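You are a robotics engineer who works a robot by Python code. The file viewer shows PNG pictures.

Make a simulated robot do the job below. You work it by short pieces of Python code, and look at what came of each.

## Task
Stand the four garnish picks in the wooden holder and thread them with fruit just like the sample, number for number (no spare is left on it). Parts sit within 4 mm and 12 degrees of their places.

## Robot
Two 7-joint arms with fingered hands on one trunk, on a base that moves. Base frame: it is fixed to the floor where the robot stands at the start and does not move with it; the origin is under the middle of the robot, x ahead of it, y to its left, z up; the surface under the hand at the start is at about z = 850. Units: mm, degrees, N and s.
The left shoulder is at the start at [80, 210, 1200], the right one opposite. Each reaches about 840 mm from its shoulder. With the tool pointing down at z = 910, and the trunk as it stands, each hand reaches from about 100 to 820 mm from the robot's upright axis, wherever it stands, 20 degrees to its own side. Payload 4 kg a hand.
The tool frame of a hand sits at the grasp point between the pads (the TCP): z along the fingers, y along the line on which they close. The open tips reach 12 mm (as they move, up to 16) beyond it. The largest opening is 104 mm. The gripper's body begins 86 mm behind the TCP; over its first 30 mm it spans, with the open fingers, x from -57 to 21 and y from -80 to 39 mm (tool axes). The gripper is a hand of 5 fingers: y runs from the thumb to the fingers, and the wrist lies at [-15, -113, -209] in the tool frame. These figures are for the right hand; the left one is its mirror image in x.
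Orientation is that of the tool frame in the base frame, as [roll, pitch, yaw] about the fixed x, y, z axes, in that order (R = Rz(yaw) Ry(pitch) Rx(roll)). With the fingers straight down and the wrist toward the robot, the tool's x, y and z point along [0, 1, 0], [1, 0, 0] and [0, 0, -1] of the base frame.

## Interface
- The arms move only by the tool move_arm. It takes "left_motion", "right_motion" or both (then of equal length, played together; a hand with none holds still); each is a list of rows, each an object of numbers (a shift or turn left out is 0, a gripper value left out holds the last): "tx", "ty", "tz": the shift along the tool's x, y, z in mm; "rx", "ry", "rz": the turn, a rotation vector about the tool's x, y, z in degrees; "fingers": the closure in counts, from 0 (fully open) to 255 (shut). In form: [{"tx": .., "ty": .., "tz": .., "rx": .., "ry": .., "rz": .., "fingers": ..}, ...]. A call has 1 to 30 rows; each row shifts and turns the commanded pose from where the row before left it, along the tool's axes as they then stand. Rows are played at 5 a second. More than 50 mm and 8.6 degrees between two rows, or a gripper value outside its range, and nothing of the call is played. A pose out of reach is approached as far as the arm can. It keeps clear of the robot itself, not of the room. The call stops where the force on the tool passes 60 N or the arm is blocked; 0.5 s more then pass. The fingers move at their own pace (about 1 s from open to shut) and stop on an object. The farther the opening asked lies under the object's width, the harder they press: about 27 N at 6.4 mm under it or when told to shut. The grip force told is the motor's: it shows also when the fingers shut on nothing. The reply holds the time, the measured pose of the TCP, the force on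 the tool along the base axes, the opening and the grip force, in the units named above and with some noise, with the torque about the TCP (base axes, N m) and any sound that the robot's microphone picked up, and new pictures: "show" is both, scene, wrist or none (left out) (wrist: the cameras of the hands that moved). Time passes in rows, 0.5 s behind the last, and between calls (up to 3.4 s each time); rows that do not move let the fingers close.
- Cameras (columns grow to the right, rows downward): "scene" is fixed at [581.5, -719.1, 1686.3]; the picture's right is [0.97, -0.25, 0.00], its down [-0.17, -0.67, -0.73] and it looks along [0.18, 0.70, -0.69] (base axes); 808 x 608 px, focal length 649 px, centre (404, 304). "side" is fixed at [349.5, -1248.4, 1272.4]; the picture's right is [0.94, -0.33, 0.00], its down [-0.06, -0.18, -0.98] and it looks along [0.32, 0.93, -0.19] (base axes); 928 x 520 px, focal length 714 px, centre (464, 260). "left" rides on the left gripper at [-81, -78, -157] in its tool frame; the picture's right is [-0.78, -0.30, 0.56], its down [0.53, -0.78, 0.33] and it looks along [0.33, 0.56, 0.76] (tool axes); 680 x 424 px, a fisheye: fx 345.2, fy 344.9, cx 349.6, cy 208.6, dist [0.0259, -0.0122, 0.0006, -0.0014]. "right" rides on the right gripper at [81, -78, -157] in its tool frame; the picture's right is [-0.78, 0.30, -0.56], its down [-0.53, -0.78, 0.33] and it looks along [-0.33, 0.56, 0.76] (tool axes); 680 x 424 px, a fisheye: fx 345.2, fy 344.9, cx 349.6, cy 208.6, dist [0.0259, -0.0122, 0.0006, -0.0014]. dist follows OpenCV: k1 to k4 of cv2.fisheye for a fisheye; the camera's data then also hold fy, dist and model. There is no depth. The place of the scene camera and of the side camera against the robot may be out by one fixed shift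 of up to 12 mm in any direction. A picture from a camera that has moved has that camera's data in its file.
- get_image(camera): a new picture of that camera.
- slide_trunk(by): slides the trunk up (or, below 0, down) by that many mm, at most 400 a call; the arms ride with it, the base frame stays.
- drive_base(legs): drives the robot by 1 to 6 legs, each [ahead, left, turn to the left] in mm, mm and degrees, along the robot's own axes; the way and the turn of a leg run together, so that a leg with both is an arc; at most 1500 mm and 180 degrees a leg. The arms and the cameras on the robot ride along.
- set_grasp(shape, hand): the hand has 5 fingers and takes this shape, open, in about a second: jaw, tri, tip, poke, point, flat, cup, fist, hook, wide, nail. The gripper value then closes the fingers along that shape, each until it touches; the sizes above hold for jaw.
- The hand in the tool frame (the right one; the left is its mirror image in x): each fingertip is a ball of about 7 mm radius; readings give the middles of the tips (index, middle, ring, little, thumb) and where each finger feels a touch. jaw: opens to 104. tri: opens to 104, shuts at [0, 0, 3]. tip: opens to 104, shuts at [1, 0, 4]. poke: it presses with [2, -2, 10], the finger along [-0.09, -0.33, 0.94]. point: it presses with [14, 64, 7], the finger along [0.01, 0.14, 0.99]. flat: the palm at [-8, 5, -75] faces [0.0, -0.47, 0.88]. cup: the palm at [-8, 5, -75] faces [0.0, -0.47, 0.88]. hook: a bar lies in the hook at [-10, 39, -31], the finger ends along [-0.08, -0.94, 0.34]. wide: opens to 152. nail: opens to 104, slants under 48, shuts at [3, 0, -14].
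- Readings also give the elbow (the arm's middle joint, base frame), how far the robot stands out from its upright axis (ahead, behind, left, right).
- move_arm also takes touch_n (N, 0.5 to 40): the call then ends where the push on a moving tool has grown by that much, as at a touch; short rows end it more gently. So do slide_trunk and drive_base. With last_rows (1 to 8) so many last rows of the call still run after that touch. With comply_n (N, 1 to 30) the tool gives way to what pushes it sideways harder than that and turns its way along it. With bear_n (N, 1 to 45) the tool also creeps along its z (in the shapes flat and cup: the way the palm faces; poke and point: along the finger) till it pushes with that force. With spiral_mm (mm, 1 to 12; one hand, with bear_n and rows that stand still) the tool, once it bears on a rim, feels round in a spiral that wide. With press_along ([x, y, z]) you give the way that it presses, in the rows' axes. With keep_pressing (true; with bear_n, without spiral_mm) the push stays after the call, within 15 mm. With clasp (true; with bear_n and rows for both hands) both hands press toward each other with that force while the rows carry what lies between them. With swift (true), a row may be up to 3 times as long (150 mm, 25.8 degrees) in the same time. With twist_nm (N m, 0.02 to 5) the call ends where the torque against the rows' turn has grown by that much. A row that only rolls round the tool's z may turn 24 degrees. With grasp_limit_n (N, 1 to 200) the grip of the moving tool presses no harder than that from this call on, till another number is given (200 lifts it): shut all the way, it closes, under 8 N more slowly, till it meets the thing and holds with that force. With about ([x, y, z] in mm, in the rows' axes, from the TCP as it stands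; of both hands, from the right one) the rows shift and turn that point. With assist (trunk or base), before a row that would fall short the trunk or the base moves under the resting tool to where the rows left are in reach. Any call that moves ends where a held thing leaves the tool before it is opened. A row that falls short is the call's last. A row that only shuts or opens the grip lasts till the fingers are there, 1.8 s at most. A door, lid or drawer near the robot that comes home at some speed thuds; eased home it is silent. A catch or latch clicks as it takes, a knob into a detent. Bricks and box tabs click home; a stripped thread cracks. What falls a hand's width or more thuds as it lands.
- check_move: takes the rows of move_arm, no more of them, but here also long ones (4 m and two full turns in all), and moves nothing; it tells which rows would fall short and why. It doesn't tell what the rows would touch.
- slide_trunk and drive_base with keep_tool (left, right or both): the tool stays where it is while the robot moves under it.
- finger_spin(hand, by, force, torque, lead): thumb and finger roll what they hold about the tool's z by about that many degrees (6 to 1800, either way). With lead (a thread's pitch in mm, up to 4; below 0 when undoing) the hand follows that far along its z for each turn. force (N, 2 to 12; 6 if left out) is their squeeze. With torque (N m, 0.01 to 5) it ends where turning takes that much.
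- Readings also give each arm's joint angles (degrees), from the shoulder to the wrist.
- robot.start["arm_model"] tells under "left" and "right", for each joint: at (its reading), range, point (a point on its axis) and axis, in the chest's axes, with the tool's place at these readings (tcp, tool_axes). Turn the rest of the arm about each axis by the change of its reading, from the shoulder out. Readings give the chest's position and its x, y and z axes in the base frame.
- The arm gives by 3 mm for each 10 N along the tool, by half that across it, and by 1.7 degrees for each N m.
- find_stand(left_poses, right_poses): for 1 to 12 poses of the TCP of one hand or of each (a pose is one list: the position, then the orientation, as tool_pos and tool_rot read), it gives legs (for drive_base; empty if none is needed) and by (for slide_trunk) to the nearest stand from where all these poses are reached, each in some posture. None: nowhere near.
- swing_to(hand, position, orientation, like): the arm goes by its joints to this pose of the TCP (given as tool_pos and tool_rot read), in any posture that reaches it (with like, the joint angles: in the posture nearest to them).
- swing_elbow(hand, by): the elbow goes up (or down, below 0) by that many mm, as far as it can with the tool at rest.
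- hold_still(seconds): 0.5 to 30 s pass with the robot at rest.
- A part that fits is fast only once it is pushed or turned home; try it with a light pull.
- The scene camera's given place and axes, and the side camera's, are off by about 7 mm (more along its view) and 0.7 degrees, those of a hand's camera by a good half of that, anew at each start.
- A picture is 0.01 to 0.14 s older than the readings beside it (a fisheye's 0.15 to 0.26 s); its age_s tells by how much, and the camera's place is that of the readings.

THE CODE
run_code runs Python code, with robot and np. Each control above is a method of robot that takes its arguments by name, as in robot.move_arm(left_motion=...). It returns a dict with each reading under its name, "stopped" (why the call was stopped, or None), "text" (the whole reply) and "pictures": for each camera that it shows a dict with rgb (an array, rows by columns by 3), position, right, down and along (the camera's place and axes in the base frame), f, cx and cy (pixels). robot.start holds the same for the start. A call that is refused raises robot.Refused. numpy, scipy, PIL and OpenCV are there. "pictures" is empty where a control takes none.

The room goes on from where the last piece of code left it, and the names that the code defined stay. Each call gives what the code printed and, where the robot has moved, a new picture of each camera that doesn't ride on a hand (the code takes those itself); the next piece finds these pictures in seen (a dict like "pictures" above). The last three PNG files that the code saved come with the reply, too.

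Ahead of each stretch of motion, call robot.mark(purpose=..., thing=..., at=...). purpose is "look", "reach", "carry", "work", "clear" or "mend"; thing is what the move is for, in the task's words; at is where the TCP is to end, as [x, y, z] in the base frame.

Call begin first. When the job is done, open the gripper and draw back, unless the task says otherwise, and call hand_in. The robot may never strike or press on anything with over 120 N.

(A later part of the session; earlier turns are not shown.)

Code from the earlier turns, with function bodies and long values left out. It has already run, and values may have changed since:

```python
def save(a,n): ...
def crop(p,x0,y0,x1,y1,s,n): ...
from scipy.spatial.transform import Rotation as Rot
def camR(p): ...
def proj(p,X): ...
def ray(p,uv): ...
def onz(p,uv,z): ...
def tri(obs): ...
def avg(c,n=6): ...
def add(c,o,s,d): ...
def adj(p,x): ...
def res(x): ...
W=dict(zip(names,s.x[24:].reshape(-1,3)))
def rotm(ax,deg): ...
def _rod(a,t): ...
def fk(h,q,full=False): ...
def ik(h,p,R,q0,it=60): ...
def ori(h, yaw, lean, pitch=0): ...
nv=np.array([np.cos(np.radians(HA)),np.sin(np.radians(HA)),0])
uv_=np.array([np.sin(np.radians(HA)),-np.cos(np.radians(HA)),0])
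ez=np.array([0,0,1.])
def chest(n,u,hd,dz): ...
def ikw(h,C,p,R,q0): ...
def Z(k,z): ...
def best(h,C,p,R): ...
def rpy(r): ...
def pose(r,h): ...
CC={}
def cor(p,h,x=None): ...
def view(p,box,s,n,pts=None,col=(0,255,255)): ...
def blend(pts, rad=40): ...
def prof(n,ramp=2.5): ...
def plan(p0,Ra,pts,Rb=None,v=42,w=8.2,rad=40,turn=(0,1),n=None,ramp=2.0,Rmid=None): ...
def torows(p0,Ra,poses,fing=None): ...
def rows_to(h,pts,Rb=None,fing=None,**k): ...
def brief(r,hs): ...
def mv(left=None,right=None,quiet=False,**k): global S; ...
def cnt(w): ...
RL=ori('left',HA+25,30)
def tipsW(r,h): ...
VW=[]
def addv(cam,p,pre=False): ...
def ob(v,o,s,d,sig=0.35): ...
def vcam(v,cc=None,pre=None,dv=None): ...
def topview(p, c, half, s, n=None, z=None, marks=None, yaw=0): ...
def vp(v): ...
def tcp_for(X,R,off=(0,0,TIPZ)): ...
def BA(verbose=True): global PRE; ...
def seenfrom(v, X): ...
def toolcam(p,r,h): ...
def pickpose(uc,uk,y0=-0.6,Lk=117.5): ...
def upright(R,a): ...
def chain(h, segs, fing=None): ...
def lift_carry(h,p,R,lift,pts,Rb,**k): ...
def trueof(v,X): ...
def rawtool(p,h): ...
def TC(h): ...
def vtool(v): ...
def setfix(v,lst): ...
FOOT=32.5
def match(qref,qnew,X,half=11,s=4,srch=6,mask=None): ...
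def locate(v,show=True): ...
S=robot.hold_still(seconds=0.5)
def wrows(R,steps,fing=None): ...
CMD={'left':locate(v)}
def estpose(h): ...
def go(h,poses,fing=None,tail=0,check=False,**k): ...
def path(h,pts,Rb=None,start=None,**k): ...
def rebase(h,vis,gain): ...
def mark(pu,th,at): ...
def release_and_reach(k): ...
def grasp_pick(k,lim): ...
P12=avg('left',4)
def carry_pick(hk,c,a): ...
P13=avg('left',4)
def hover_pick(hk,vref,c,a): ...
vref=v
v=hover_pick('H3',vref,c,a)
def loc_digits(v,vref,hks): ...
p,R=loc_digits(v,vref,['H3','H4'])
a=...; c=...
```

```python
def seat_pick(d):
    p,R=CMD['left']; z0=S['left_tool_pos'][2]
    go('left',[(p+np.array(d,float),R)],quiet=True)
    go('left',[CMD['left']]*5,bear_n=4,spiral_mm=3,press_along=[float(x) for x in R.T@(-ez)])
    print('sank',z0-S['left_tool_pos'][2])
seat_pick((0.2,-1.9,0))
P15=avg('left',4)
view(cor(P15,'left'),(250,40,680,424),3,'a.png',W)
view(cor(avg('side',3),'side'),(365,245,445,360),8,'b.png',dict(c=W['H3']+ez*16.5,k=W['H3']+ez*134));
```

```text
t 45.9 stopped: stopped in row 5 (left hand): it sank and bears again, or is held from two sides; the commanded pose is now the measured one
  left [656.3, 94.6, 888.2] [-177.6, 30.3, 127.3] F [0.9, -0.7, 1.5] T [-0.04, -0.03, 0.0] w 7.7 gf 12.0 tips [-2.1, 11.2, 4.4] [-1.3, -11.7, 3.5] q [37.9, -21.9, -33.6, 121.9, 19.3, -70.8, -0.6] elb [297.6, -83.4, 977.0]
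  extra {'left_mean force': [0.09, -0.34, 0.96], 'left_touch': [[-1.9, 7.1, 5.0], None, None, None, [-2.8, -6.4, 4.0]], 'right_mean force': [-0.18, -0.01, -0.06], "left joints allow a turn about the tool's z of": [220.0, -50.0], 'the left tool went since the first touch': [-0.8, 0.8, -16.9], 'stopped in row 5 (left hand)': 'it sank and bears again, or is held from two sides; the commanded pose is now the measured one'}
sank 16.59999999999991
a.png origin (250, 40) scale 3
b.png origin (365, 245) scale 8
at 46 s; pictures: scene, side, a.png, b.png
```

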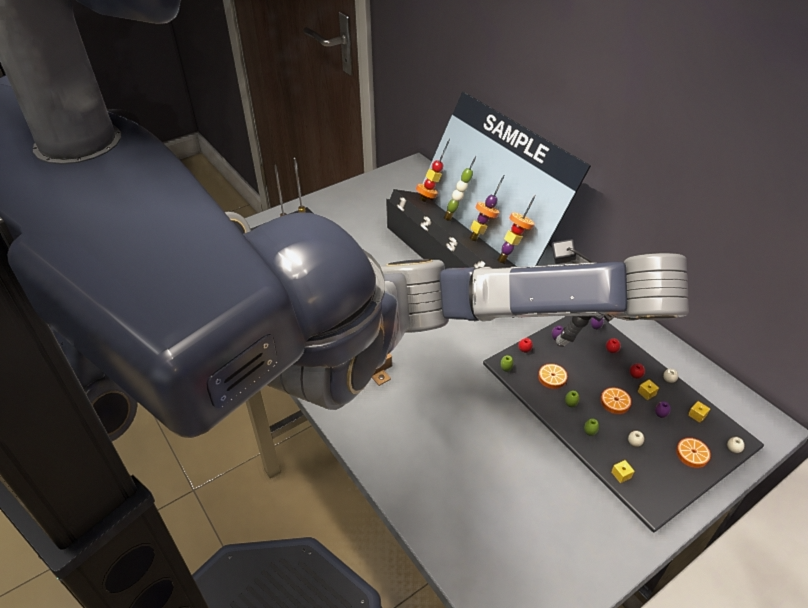

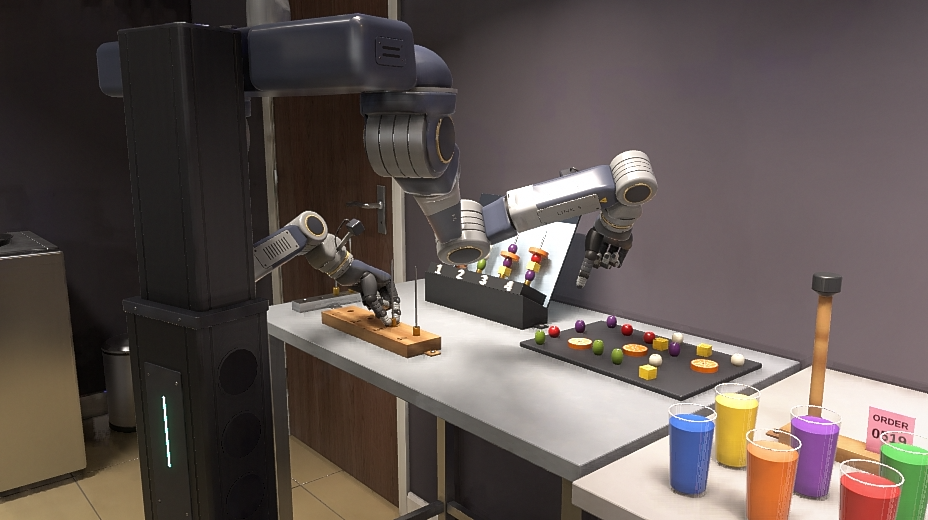

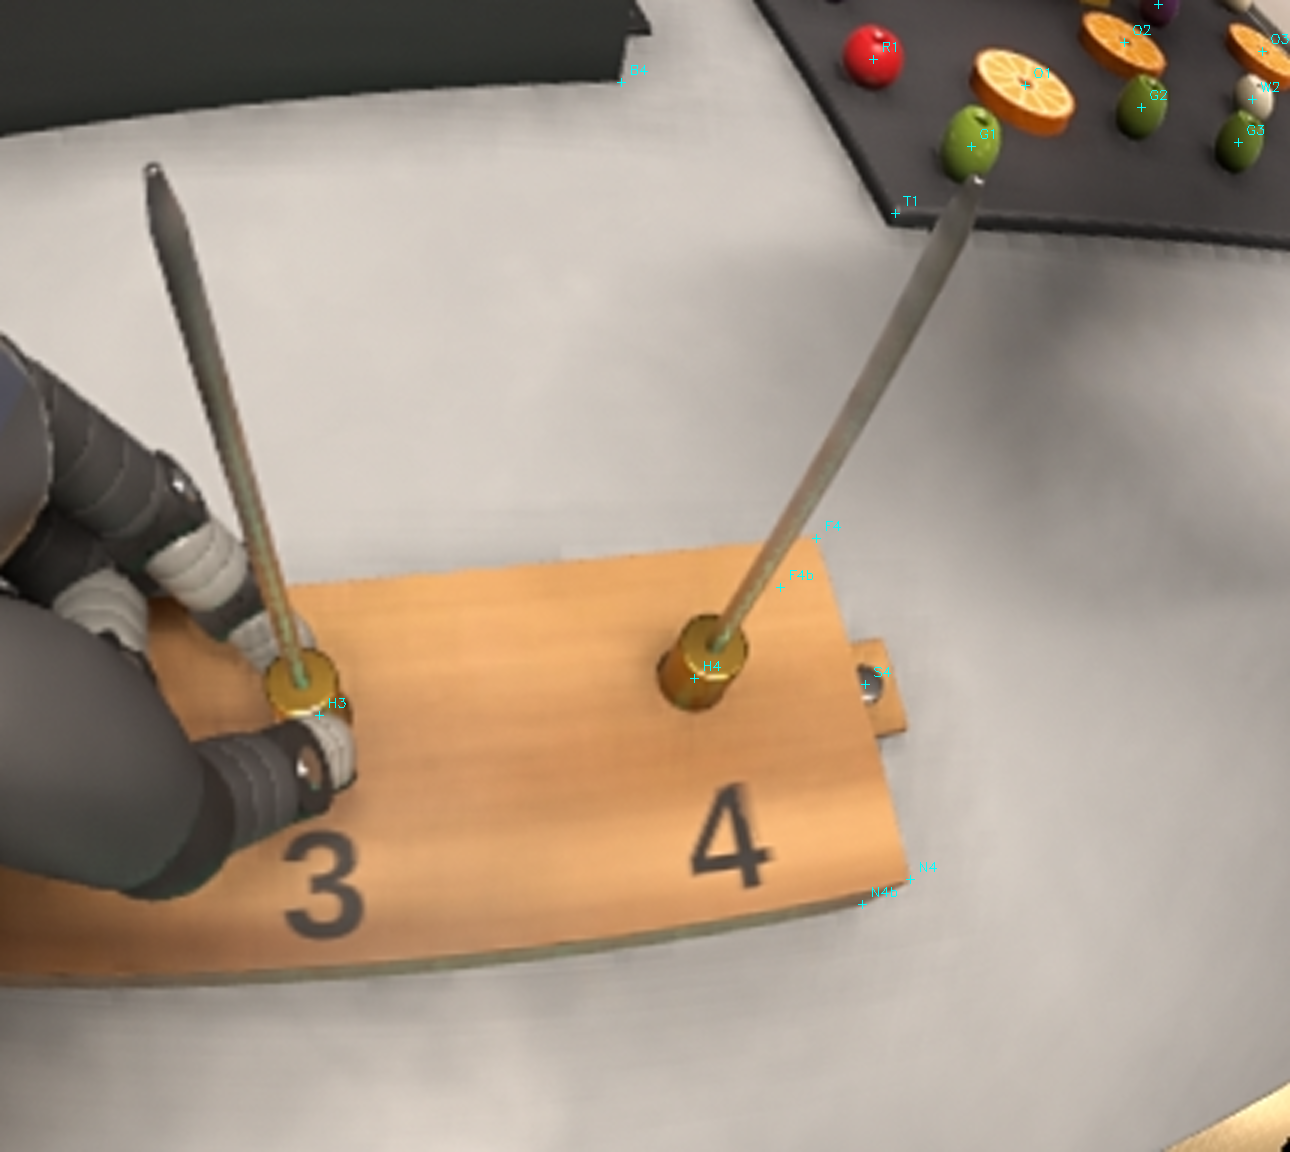

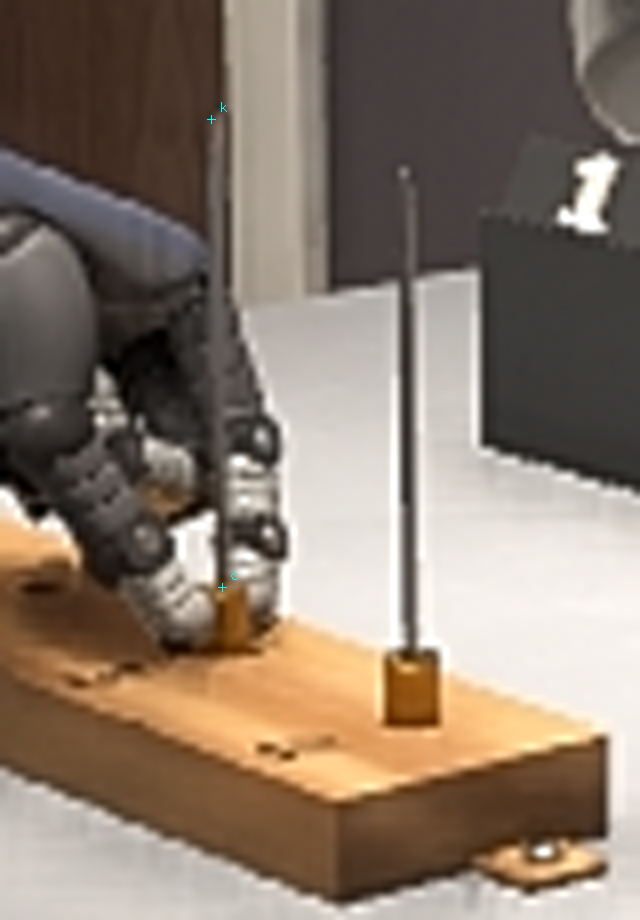

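```python
v=addv('left',P15)
ob(v,(250,40),3,dict(N4=(909,881),F4=(817,537),B4=(621,80),R1=(873,56),G1=(971,144),O1=(1026,83)),0.5)
CMD['left']=loc_digits(v,vref,['H3','H4'])
ob(v,(250,40),3,dict(C4=(714,646),K4=(979,181)),0.45)
release_and_reach('Cc')
P16=avg('left',4)
view(cor(P16,'left'),(290,40,680,400),3,'a.png',W);
```

```text
H3 [358.17 336.17] 0.91
H4 [491.88 321.04] 0.97
dv [ 0.93 -0.82 -1.31 -0.01  0.04  0.03] {'N4': 0.3, 'F4': 0.6, 'B4': 0.4, 'R1': 0.3, 'G1': 0.1, 'O1': 0.0, '_H3': 0.3, '_H4': 0.1}
t 51.7 stopped: None
  left [586.2, 421.7, 913.6] [-179.8, 29.9, 136.8] F [-0.2, 0.8, 0.5] T [0.01, 0.02, -0.01] w 32.9 gf 0.2 tips [-0.4, 23.9, 3.5] [-0.9, -25.0, 2.7] q [53.1, 26.0, -15.5, 84.0, 46.2, -83.5, -12.0] elb [340.9, 149.5, 970.5]
  extra {"left joints allow a turn about the tool's z of": [100.0, -90.0]}
a.png origin (290, 40) scale 3
at 52 s; pictures: scene, side, a.png
```

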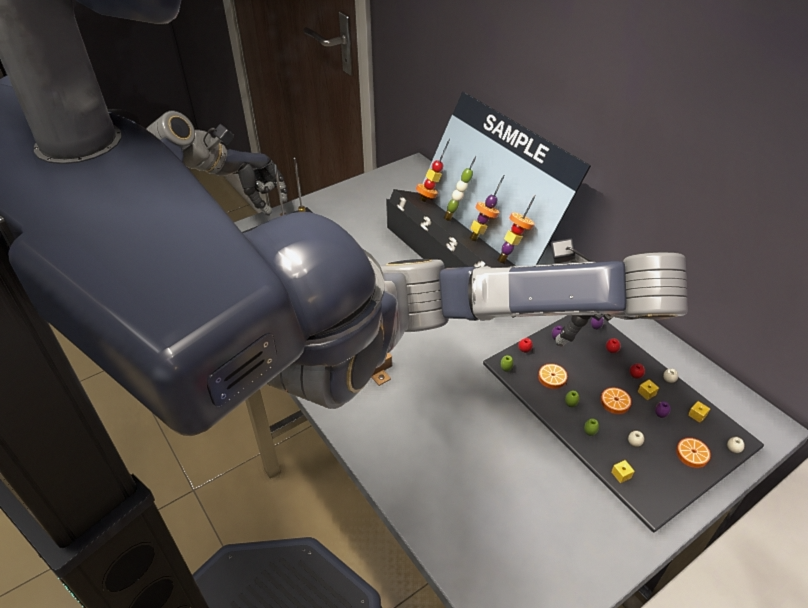

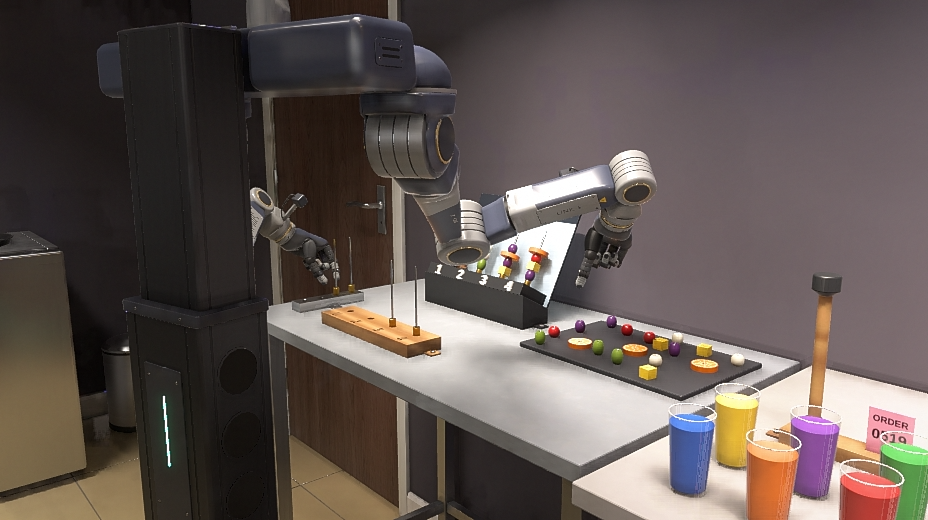

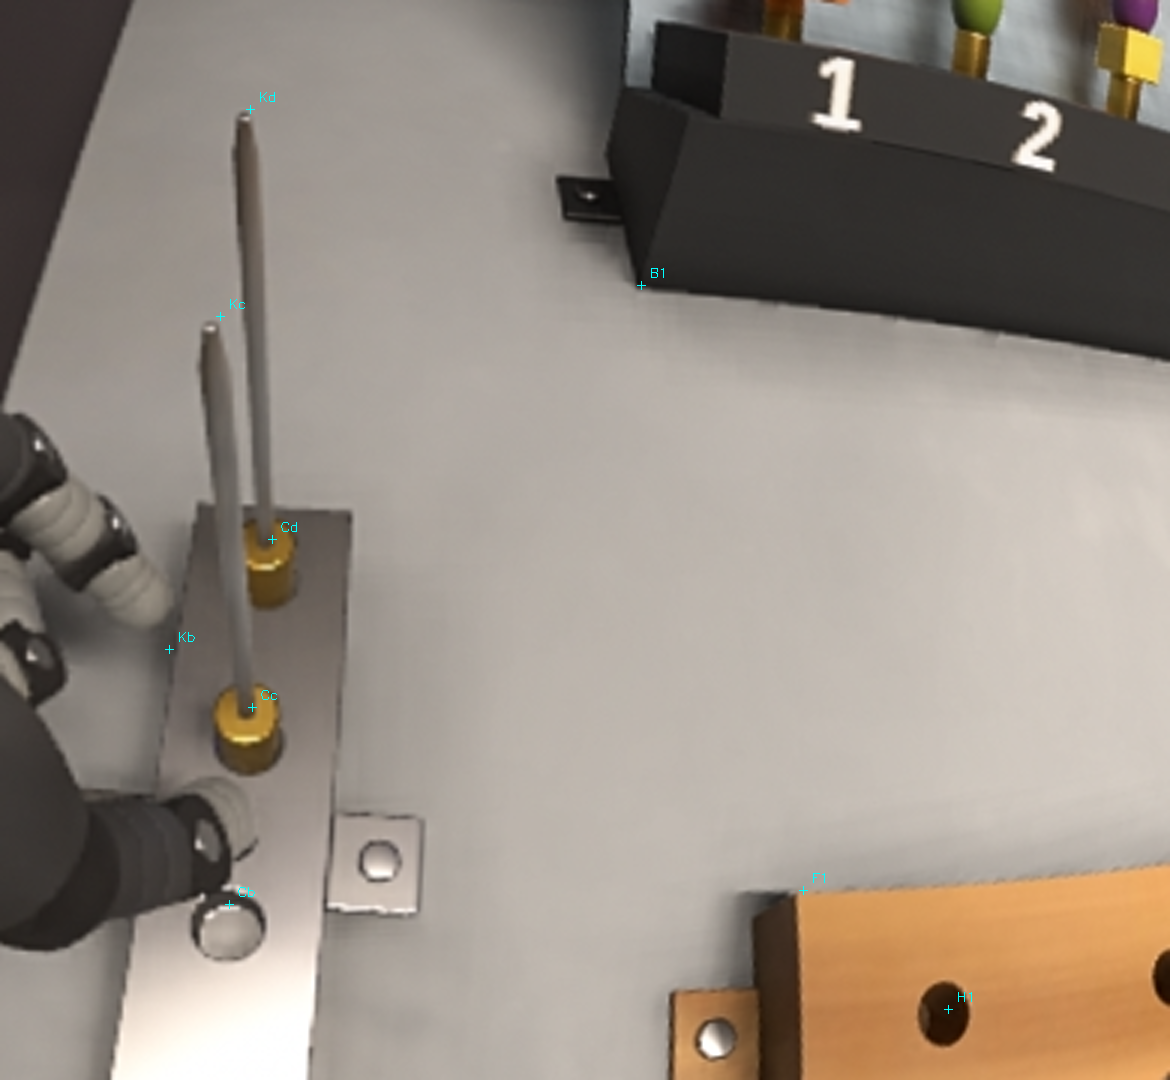

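```python
v=addv('left',P16)
ob(v,(290,40),3,dict(Cc=(246,711),Cd=(267,542),Kc=(211,326),Kd=(245,115),H1=(944,1014),F1=(798,895),B1=(639,289)),0.45)
BA(False); TL=TC('left'); print(CC['left'],W['Cc'],W['Cd'],W['C4'],W['K4'],W['H4'],v['dv'])
rebase('left',vtool(v),0.6)
def grasp_pick(k,lim):
    g=tcp_for(W[k]-6.5*ez,RL,(0.4,-0.6,3.2))
    ps=path('left',[g],RL,v=14)
    go('left',ps+[ps[-1]],fing=[cnt(27)]*len(ps)+[255],grasp_limit_n=lim,tail=1)
grasp_pick('Cc',12)
P17=avg('left',4)
view(cor(P17,'left'),(250,40,680,400),3,'a.png',W);
```

```text
[ 4.32 -1.89 -4.11 -0.13  0.11 -0.05] [597.88 408.88 890.03] [636.81 423.8  890.2 ] [688.84  16.21 888.54] [ 687.95   15.92 1006.89] [686.91  16.99 876.09] [ 0.82 -0.54  0.41 -0.03 -0.04  0.01]
vis-cmd [-0.62 -0.67  0.26] [-0.15  0.18  0.1 ]
t 54.5 stopped: None
  left [597.6, 411.6, 887.3] [-179.7, 30.0, 136.7] F [-0.2, 0.1, -0.2] T [0.04, 0.03, -0.03] w 11.3 gf 12.1 tips [-1.9, 10.0, 4.2] [0.2, -13.6, 2.2] q [51.6, 23.1, -16.0, 82.8, 45.3, -79.4, -13.4] elb [340.3, 138.2, 966.6]
  extra {'left_mean force': [-0.02, -0.1, 0.09], 'left_touch': [[-1.9, 4.8, 3.3], None, None, None, [-0.7, -9.3, 2.1]], 'right_mean force': [-0.05, 0.34, 0.0], "left joints allow a turn about the tool's z of": [100.0, -170.0]}
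a.png origin (250, 40) scale 3
at 54 s; pictures: scene, side, a.png
```

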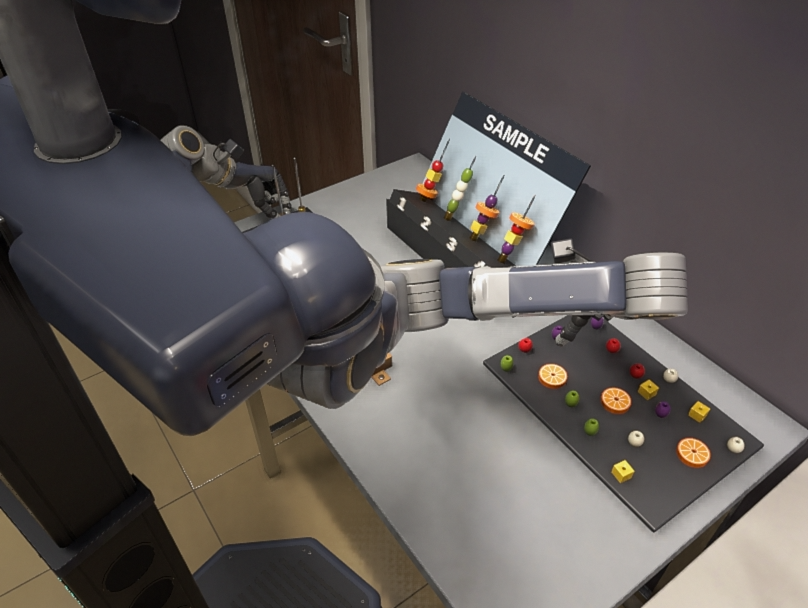

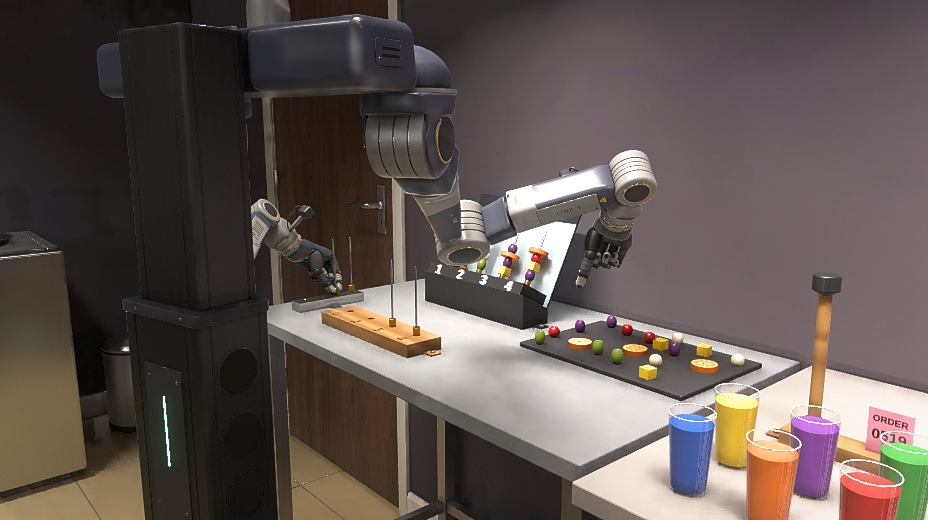

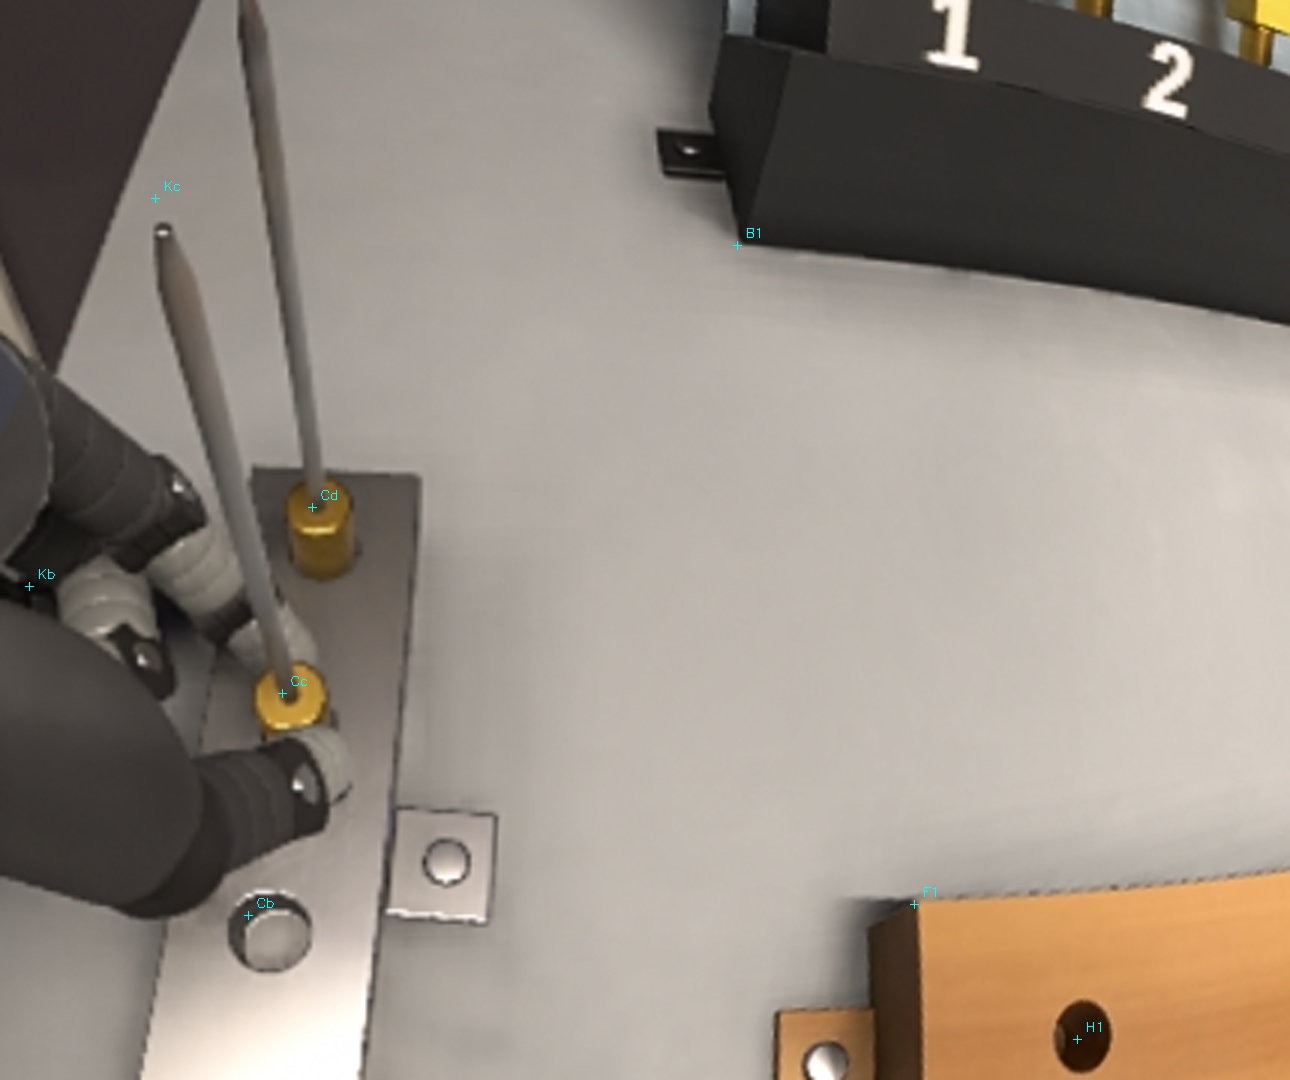

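```python
v=addv('left',P17)
ob(v,(250,40),3,dict(Cd=(319,504),H1=(1083,1036),F1=(919,903),B1=(742,244)),0.45)
rebase('left',locate(v),0.8)
c,a=pickpose(np.array([250,40])+np.array([290,696])/3,np.array([250,40])+np.array([164,232])/3,-1.5); print(c,a,CMD['left'][1]@a)
a=np.array([-0.495,-0.02,-0.869])
carry_pick('H2',c,a)
P18=avg('left',4)
view(cor(P18,'left'),(250,40,680,424),3,'a.png',W);
```

```text
dv [-0.73  0.68 -0.36  0.03  0.05  0.08] {'Cd': 0.2, 'H1': 0.2, 'F1': 0.3, 'B1': 0.1}
vis-cmd [-0.29 -0.12  0.47] [-0.1   0.12  0.06]
[-2.63 -1.5  -1.89] [-0.49 -0.05 -0.87] [-0.04 -0.03  1.  ]
t 57.9 stopped: None
  left [621.8, 187.6, 915.8] [-178.8, 29.6, 127.1] F [-0.4, -0.7, -0.2] T [-0.02, 0.02, 0.01] w 10.6 gf 11.9 tips [-1.9, 10.0, 4.2] [-0.5, -14.2, 2.1] q [46.0, -7.4, -24.3, 120.4, 33.4, -85.9, -6.4] elb [330.6, -18.7, 956.8]
  extra {'left_touch': [[-1.6, 6.1, 2.9], None, None, None, [-0.2, -8.2, 3.0]], "left joints allow a turn about the tool's z of": [200.0, -60.0]}
a.png origin (250, 40) scale 3
at 58 s; pictures: scene, side, a.png
```

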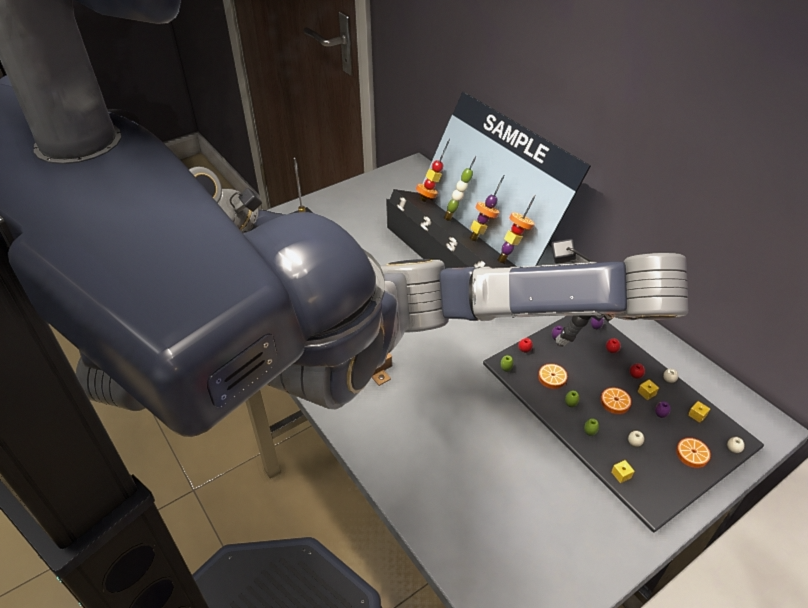

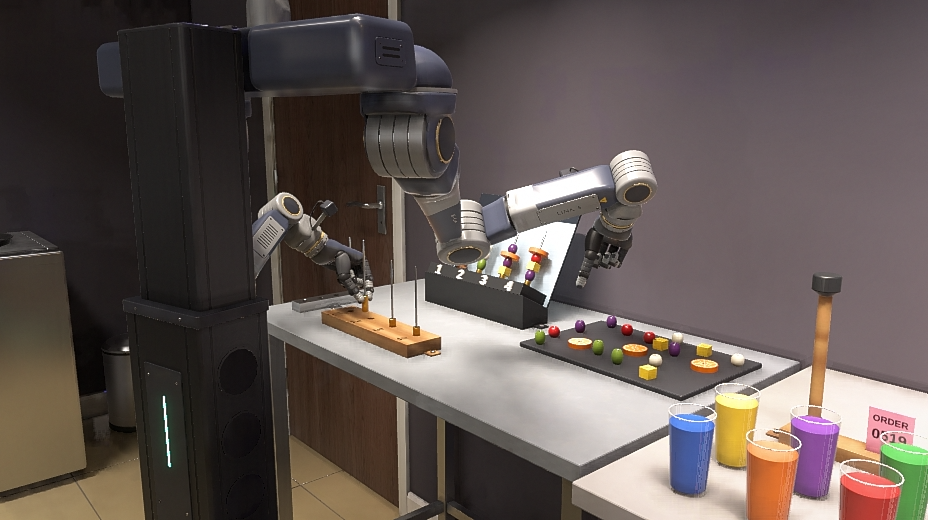

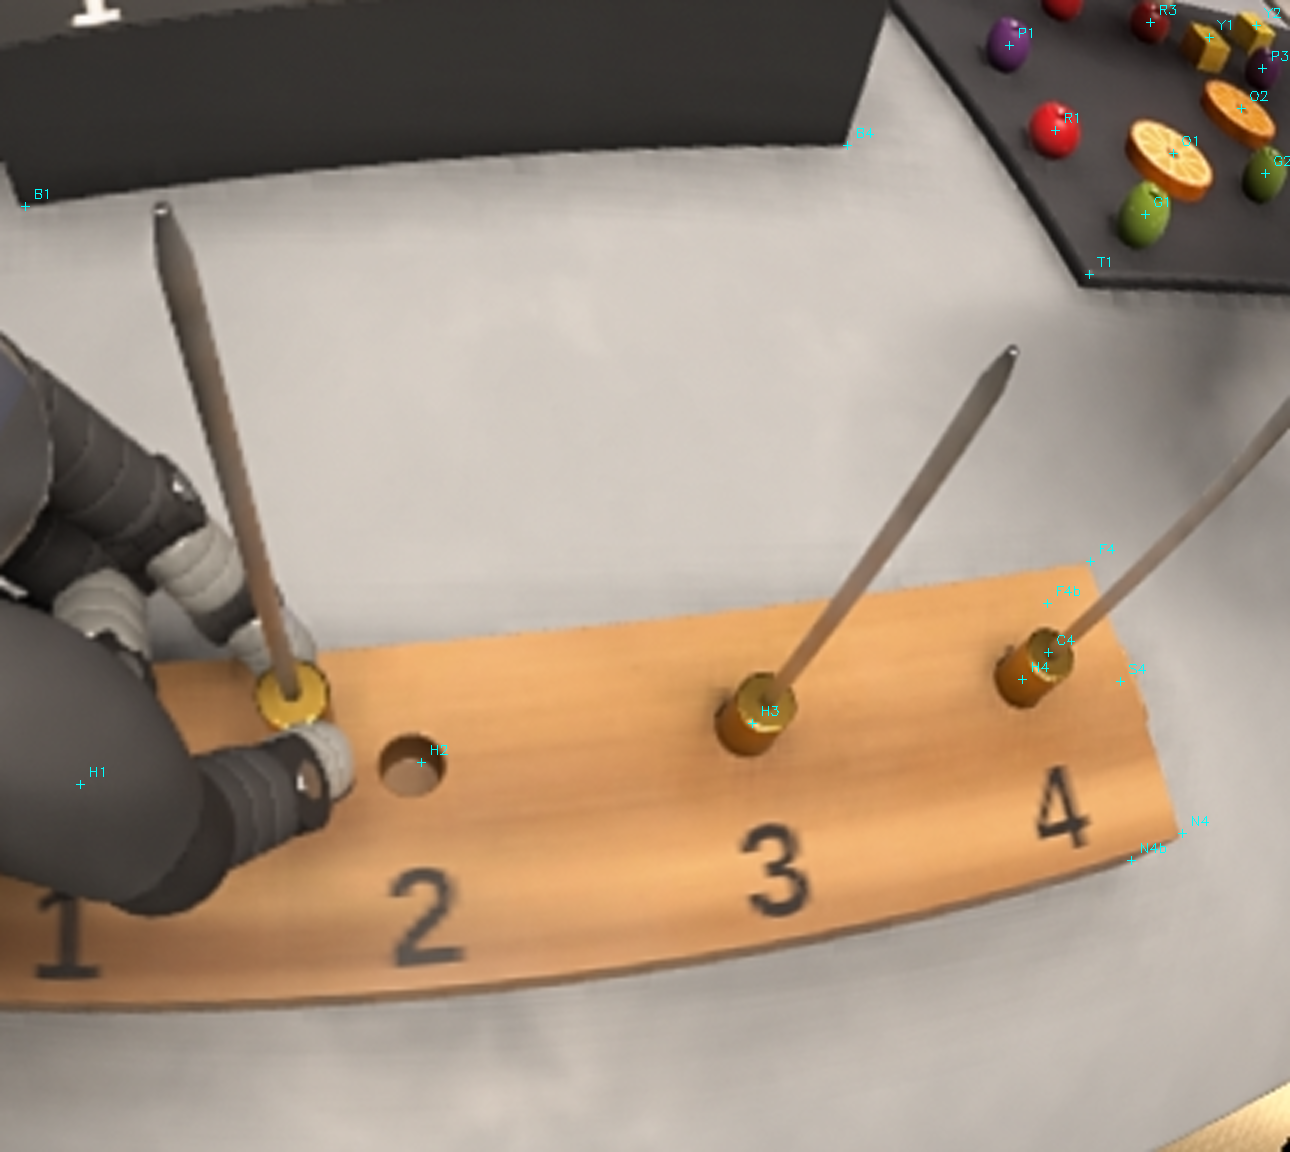

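```python
v=addv('left',P18)
ob(v,(250,40),3,dict(H2=(412,765),N4=(1180,836),F4=(1088,565),B4=(847,146),B1=(22,207),R1=(1055,129),G1=(1144,215),O1=(1173,154),P1=(1008,44),C4=(1050,654),C3=(766,701),K3=(1013,351)),0.45)
BA(False); TL=TC('left'); print(CC['left'],W['H2'],W['C4'],v['dv'])
rebase('left',vtool(v),0.4)
c,a=pickpose(np.array([250,40])+np.array([292,694])/3,np.array([250,40])+np.array([162,209])/3,-1.5); print(c,a,vtool(v)[1]@a)
vref=v
def finish_pick(hk,others):
    v=hover_pick(hk,vref,c,a)
    p,R=loc_digits(v,vref,[hk]+others); rebase('left',(p,R),0.9)
    e=p+R@(c-FOOT*a)-W[hk]; print('offset',e)
    return v,e
v,e=finish_pick('H2',['H3','H4'])
view(vp(v),(250,40,680,424),3,'a.png',W);
```

```text
[ 4.38 -1.83 -3.85 -0.12  0.1  -0.03] [629.78 162.02 876.14] [687.3   17.   891.72] [ 1.12 -1.27 -0.15 -0.    0.02  0.03]
vis-cmd [ 1.31 -0.04 -1.37] [ 0.15 -0.11 -0.13]
[-3.37 -1.5  -2.22] [-0.49 -0.03 -0.87] [-0.01 -0.    1.  ]
t 59.0 stopped: None
  left [628.6, 166.9, 907.1] [-178.7, 29.5, 127.1] F [-0.4, -0.3, 0.7] T [-0.01, -0.04, 0.02] w 10.6 gf 12.1 tips [-1.9, 10.0, 4.2] [-0.5, -14.2, 2.1] q [44.0, -11.8, -25.8, 121.3, 30.2, -82.0, -6.3] elb [322.4, -37.4, 957.3]
  extra {'left_touch': [[-0.7, 5.3, 2.9], None, None, None, [-1.0, -7.6, 2.8]], "left joints allow a turn about the tool's z of": [210.0, -60.0]}
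H2 [358.61 342.96] 0.95
H3 [482.49 329.47] 0.99
H4 [584.94 309.91] 0.99
dv [-1.01 -0.17  1.84 -0.05  0.03 -0.05] {'_H2': 0.1, '_H3': 0.0, '_H4': 0.2}
vis-cmd [-1.45  1.47  0.72] [ 0.08 -0.32 -0.11]
offset [-1.29  1.51  3.22]
a.png origin (250, 40) scale 3
at 59 s; pictures: scene, side, a.png
```

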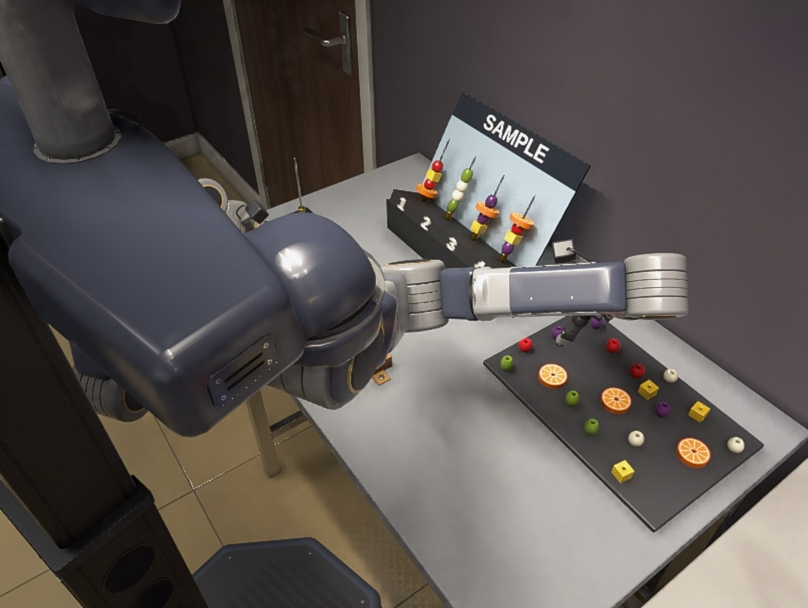

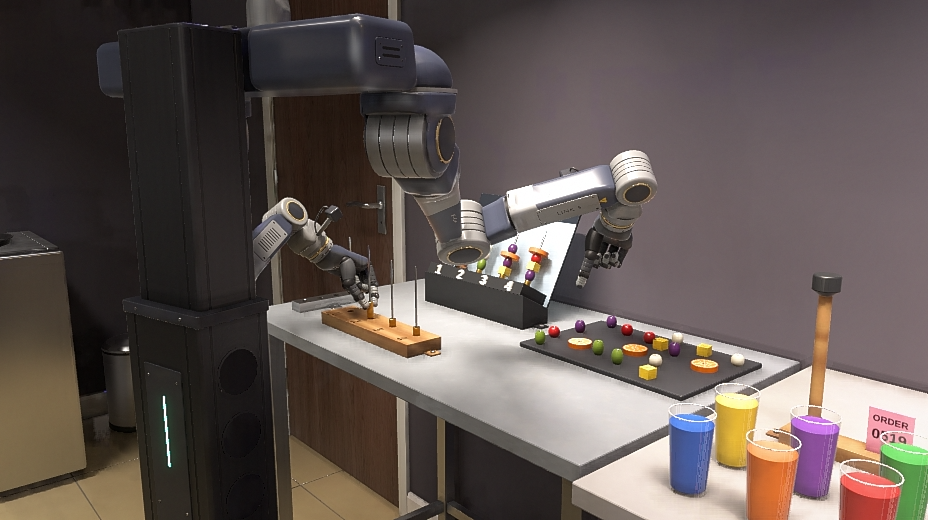

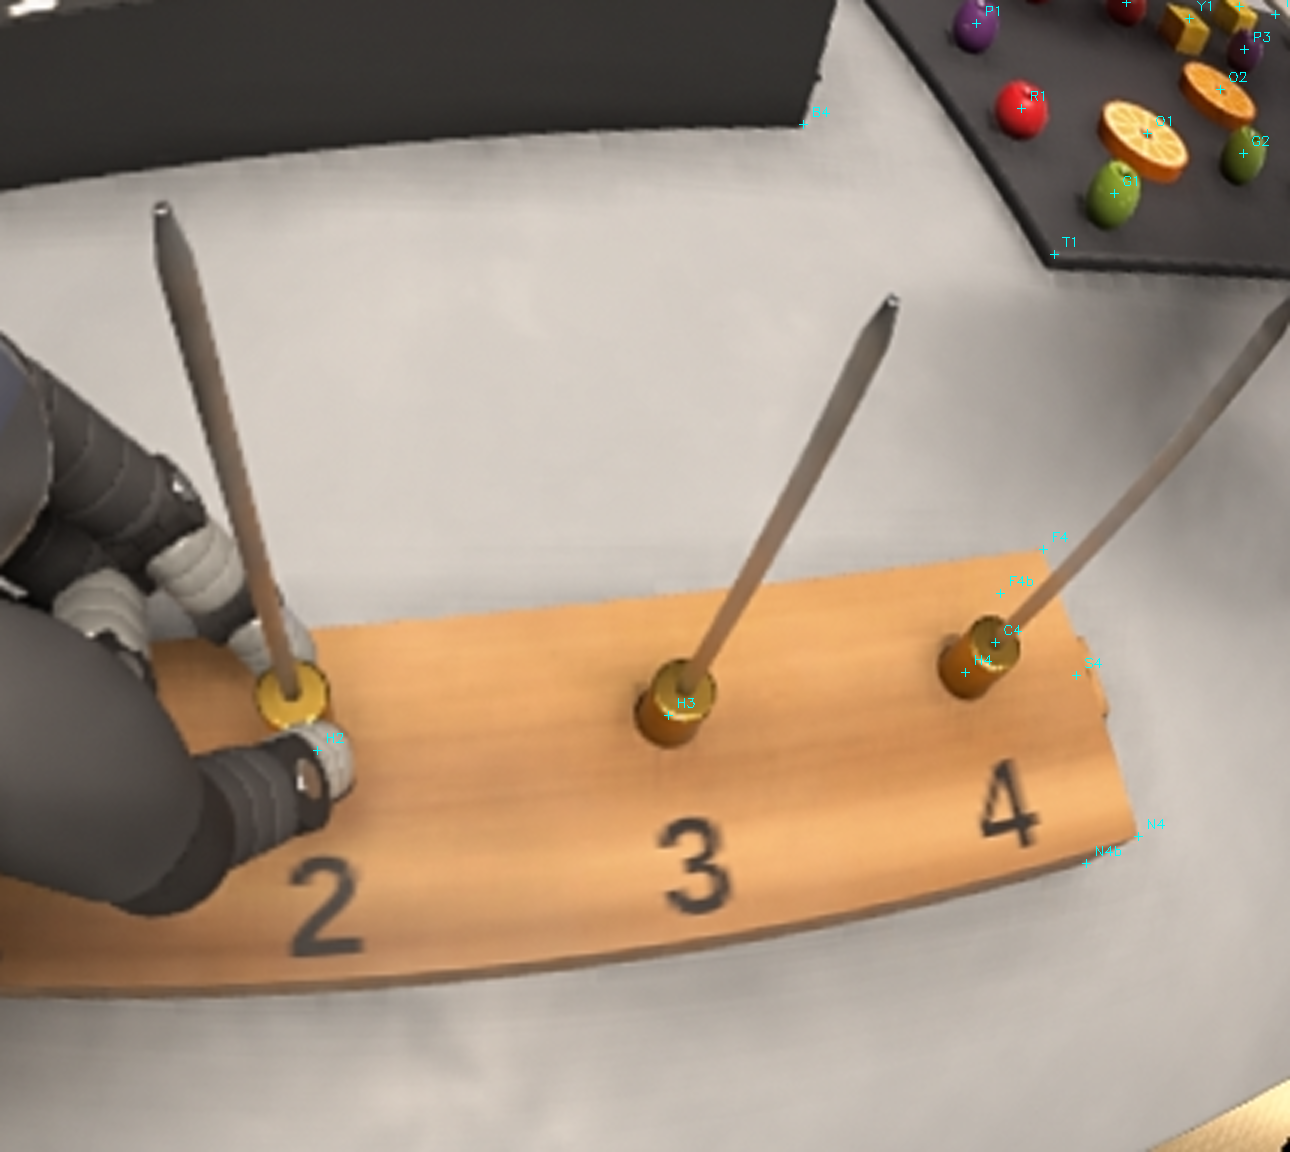

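```python
ob(v,(250,40),3,dict(C3=(686,688),K3=(892,301),C4=(995,642),N4=(1138,837),F4=(1044,550),B4=(803,126),R1=(1021,109),G1=(1113,194)),0.45)
seat_pick((1.2,-1.4,-1.5))
v=addv('left',avg('left',4)); CMD['left']=loc_digits(v,vref,['H2','H3','H4']); v20=v
view(vp(v),(250,40,680,424),3,'a.png',W)
if S['left_tool_pos'][2]<891:
    release_and_reach('Cd')
    P21=avg('left',4)
    view(cor(P21,'left'),(290,40,680,424),3,'b.png',W);
```

```text
t 78.8 stopped: None
  left [631.3, 167.5, 888.1] [-178.5, 29.6, 127.3] F [-1.1, -1.4, -0.2] T [-0.03, 0.0, 0.03] w 10.6 gf 11.8 tips [-0.8, 9.0, 3.9] [-0.5, -14.2, 2.1] q [42.0, -13.0, -23.9, 118.5, 30.3, -78.7, -8.2] elb [321.6, -44.2, 960.9]
  extra {'left_mean force': [0.09, 0.25, 1.98], 'left_touch': [[-0.5, 5.3, 4.4], None, None, None, [-0.5, -9.9, 3.4]], 'right_mean force': [-0.07, -0.07, -0.01], "left joints allow a turn about the tool's z of": [200.0, -70.0], 'the left tool went since the first touch': [0.9, 1.9, 0.7]}
sank 19.0
H2 [354.9 341.3] 0.87
H3 [490.78 326.13] 0.99
H4 [599.81 304.72] 0.99
dv [-0.52  0.24 -0.62  0.05  0.05 -0.11] {'_H2': 0.2, '_H3': 0.1, '_H4': 0.1}
a.png origin (250, 40) scale 3
t 84.5 stopped: None
  left [625.6, 435.3, 915.5] [179.9, 30.1, 136.7] F [0.6, 0.5, -0.5] T [0.01, -0.02, -0.02] w 34.5 gf 0.1 tips [0.8, 23.8, 4.3] [0.0, -25.4, 2.9] q [46.2, 29.9, -13.5, 78.5, 44.4, -79.6, -9.4] elb [357.9, 172.7, 979.8]
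  extra {"left joints allow a turn about the tool's z of": [80.0, -150.0]}
b.png origin (290, 40) scale 3
at 84 s; pictures: scene, side, a.png, b.png
```

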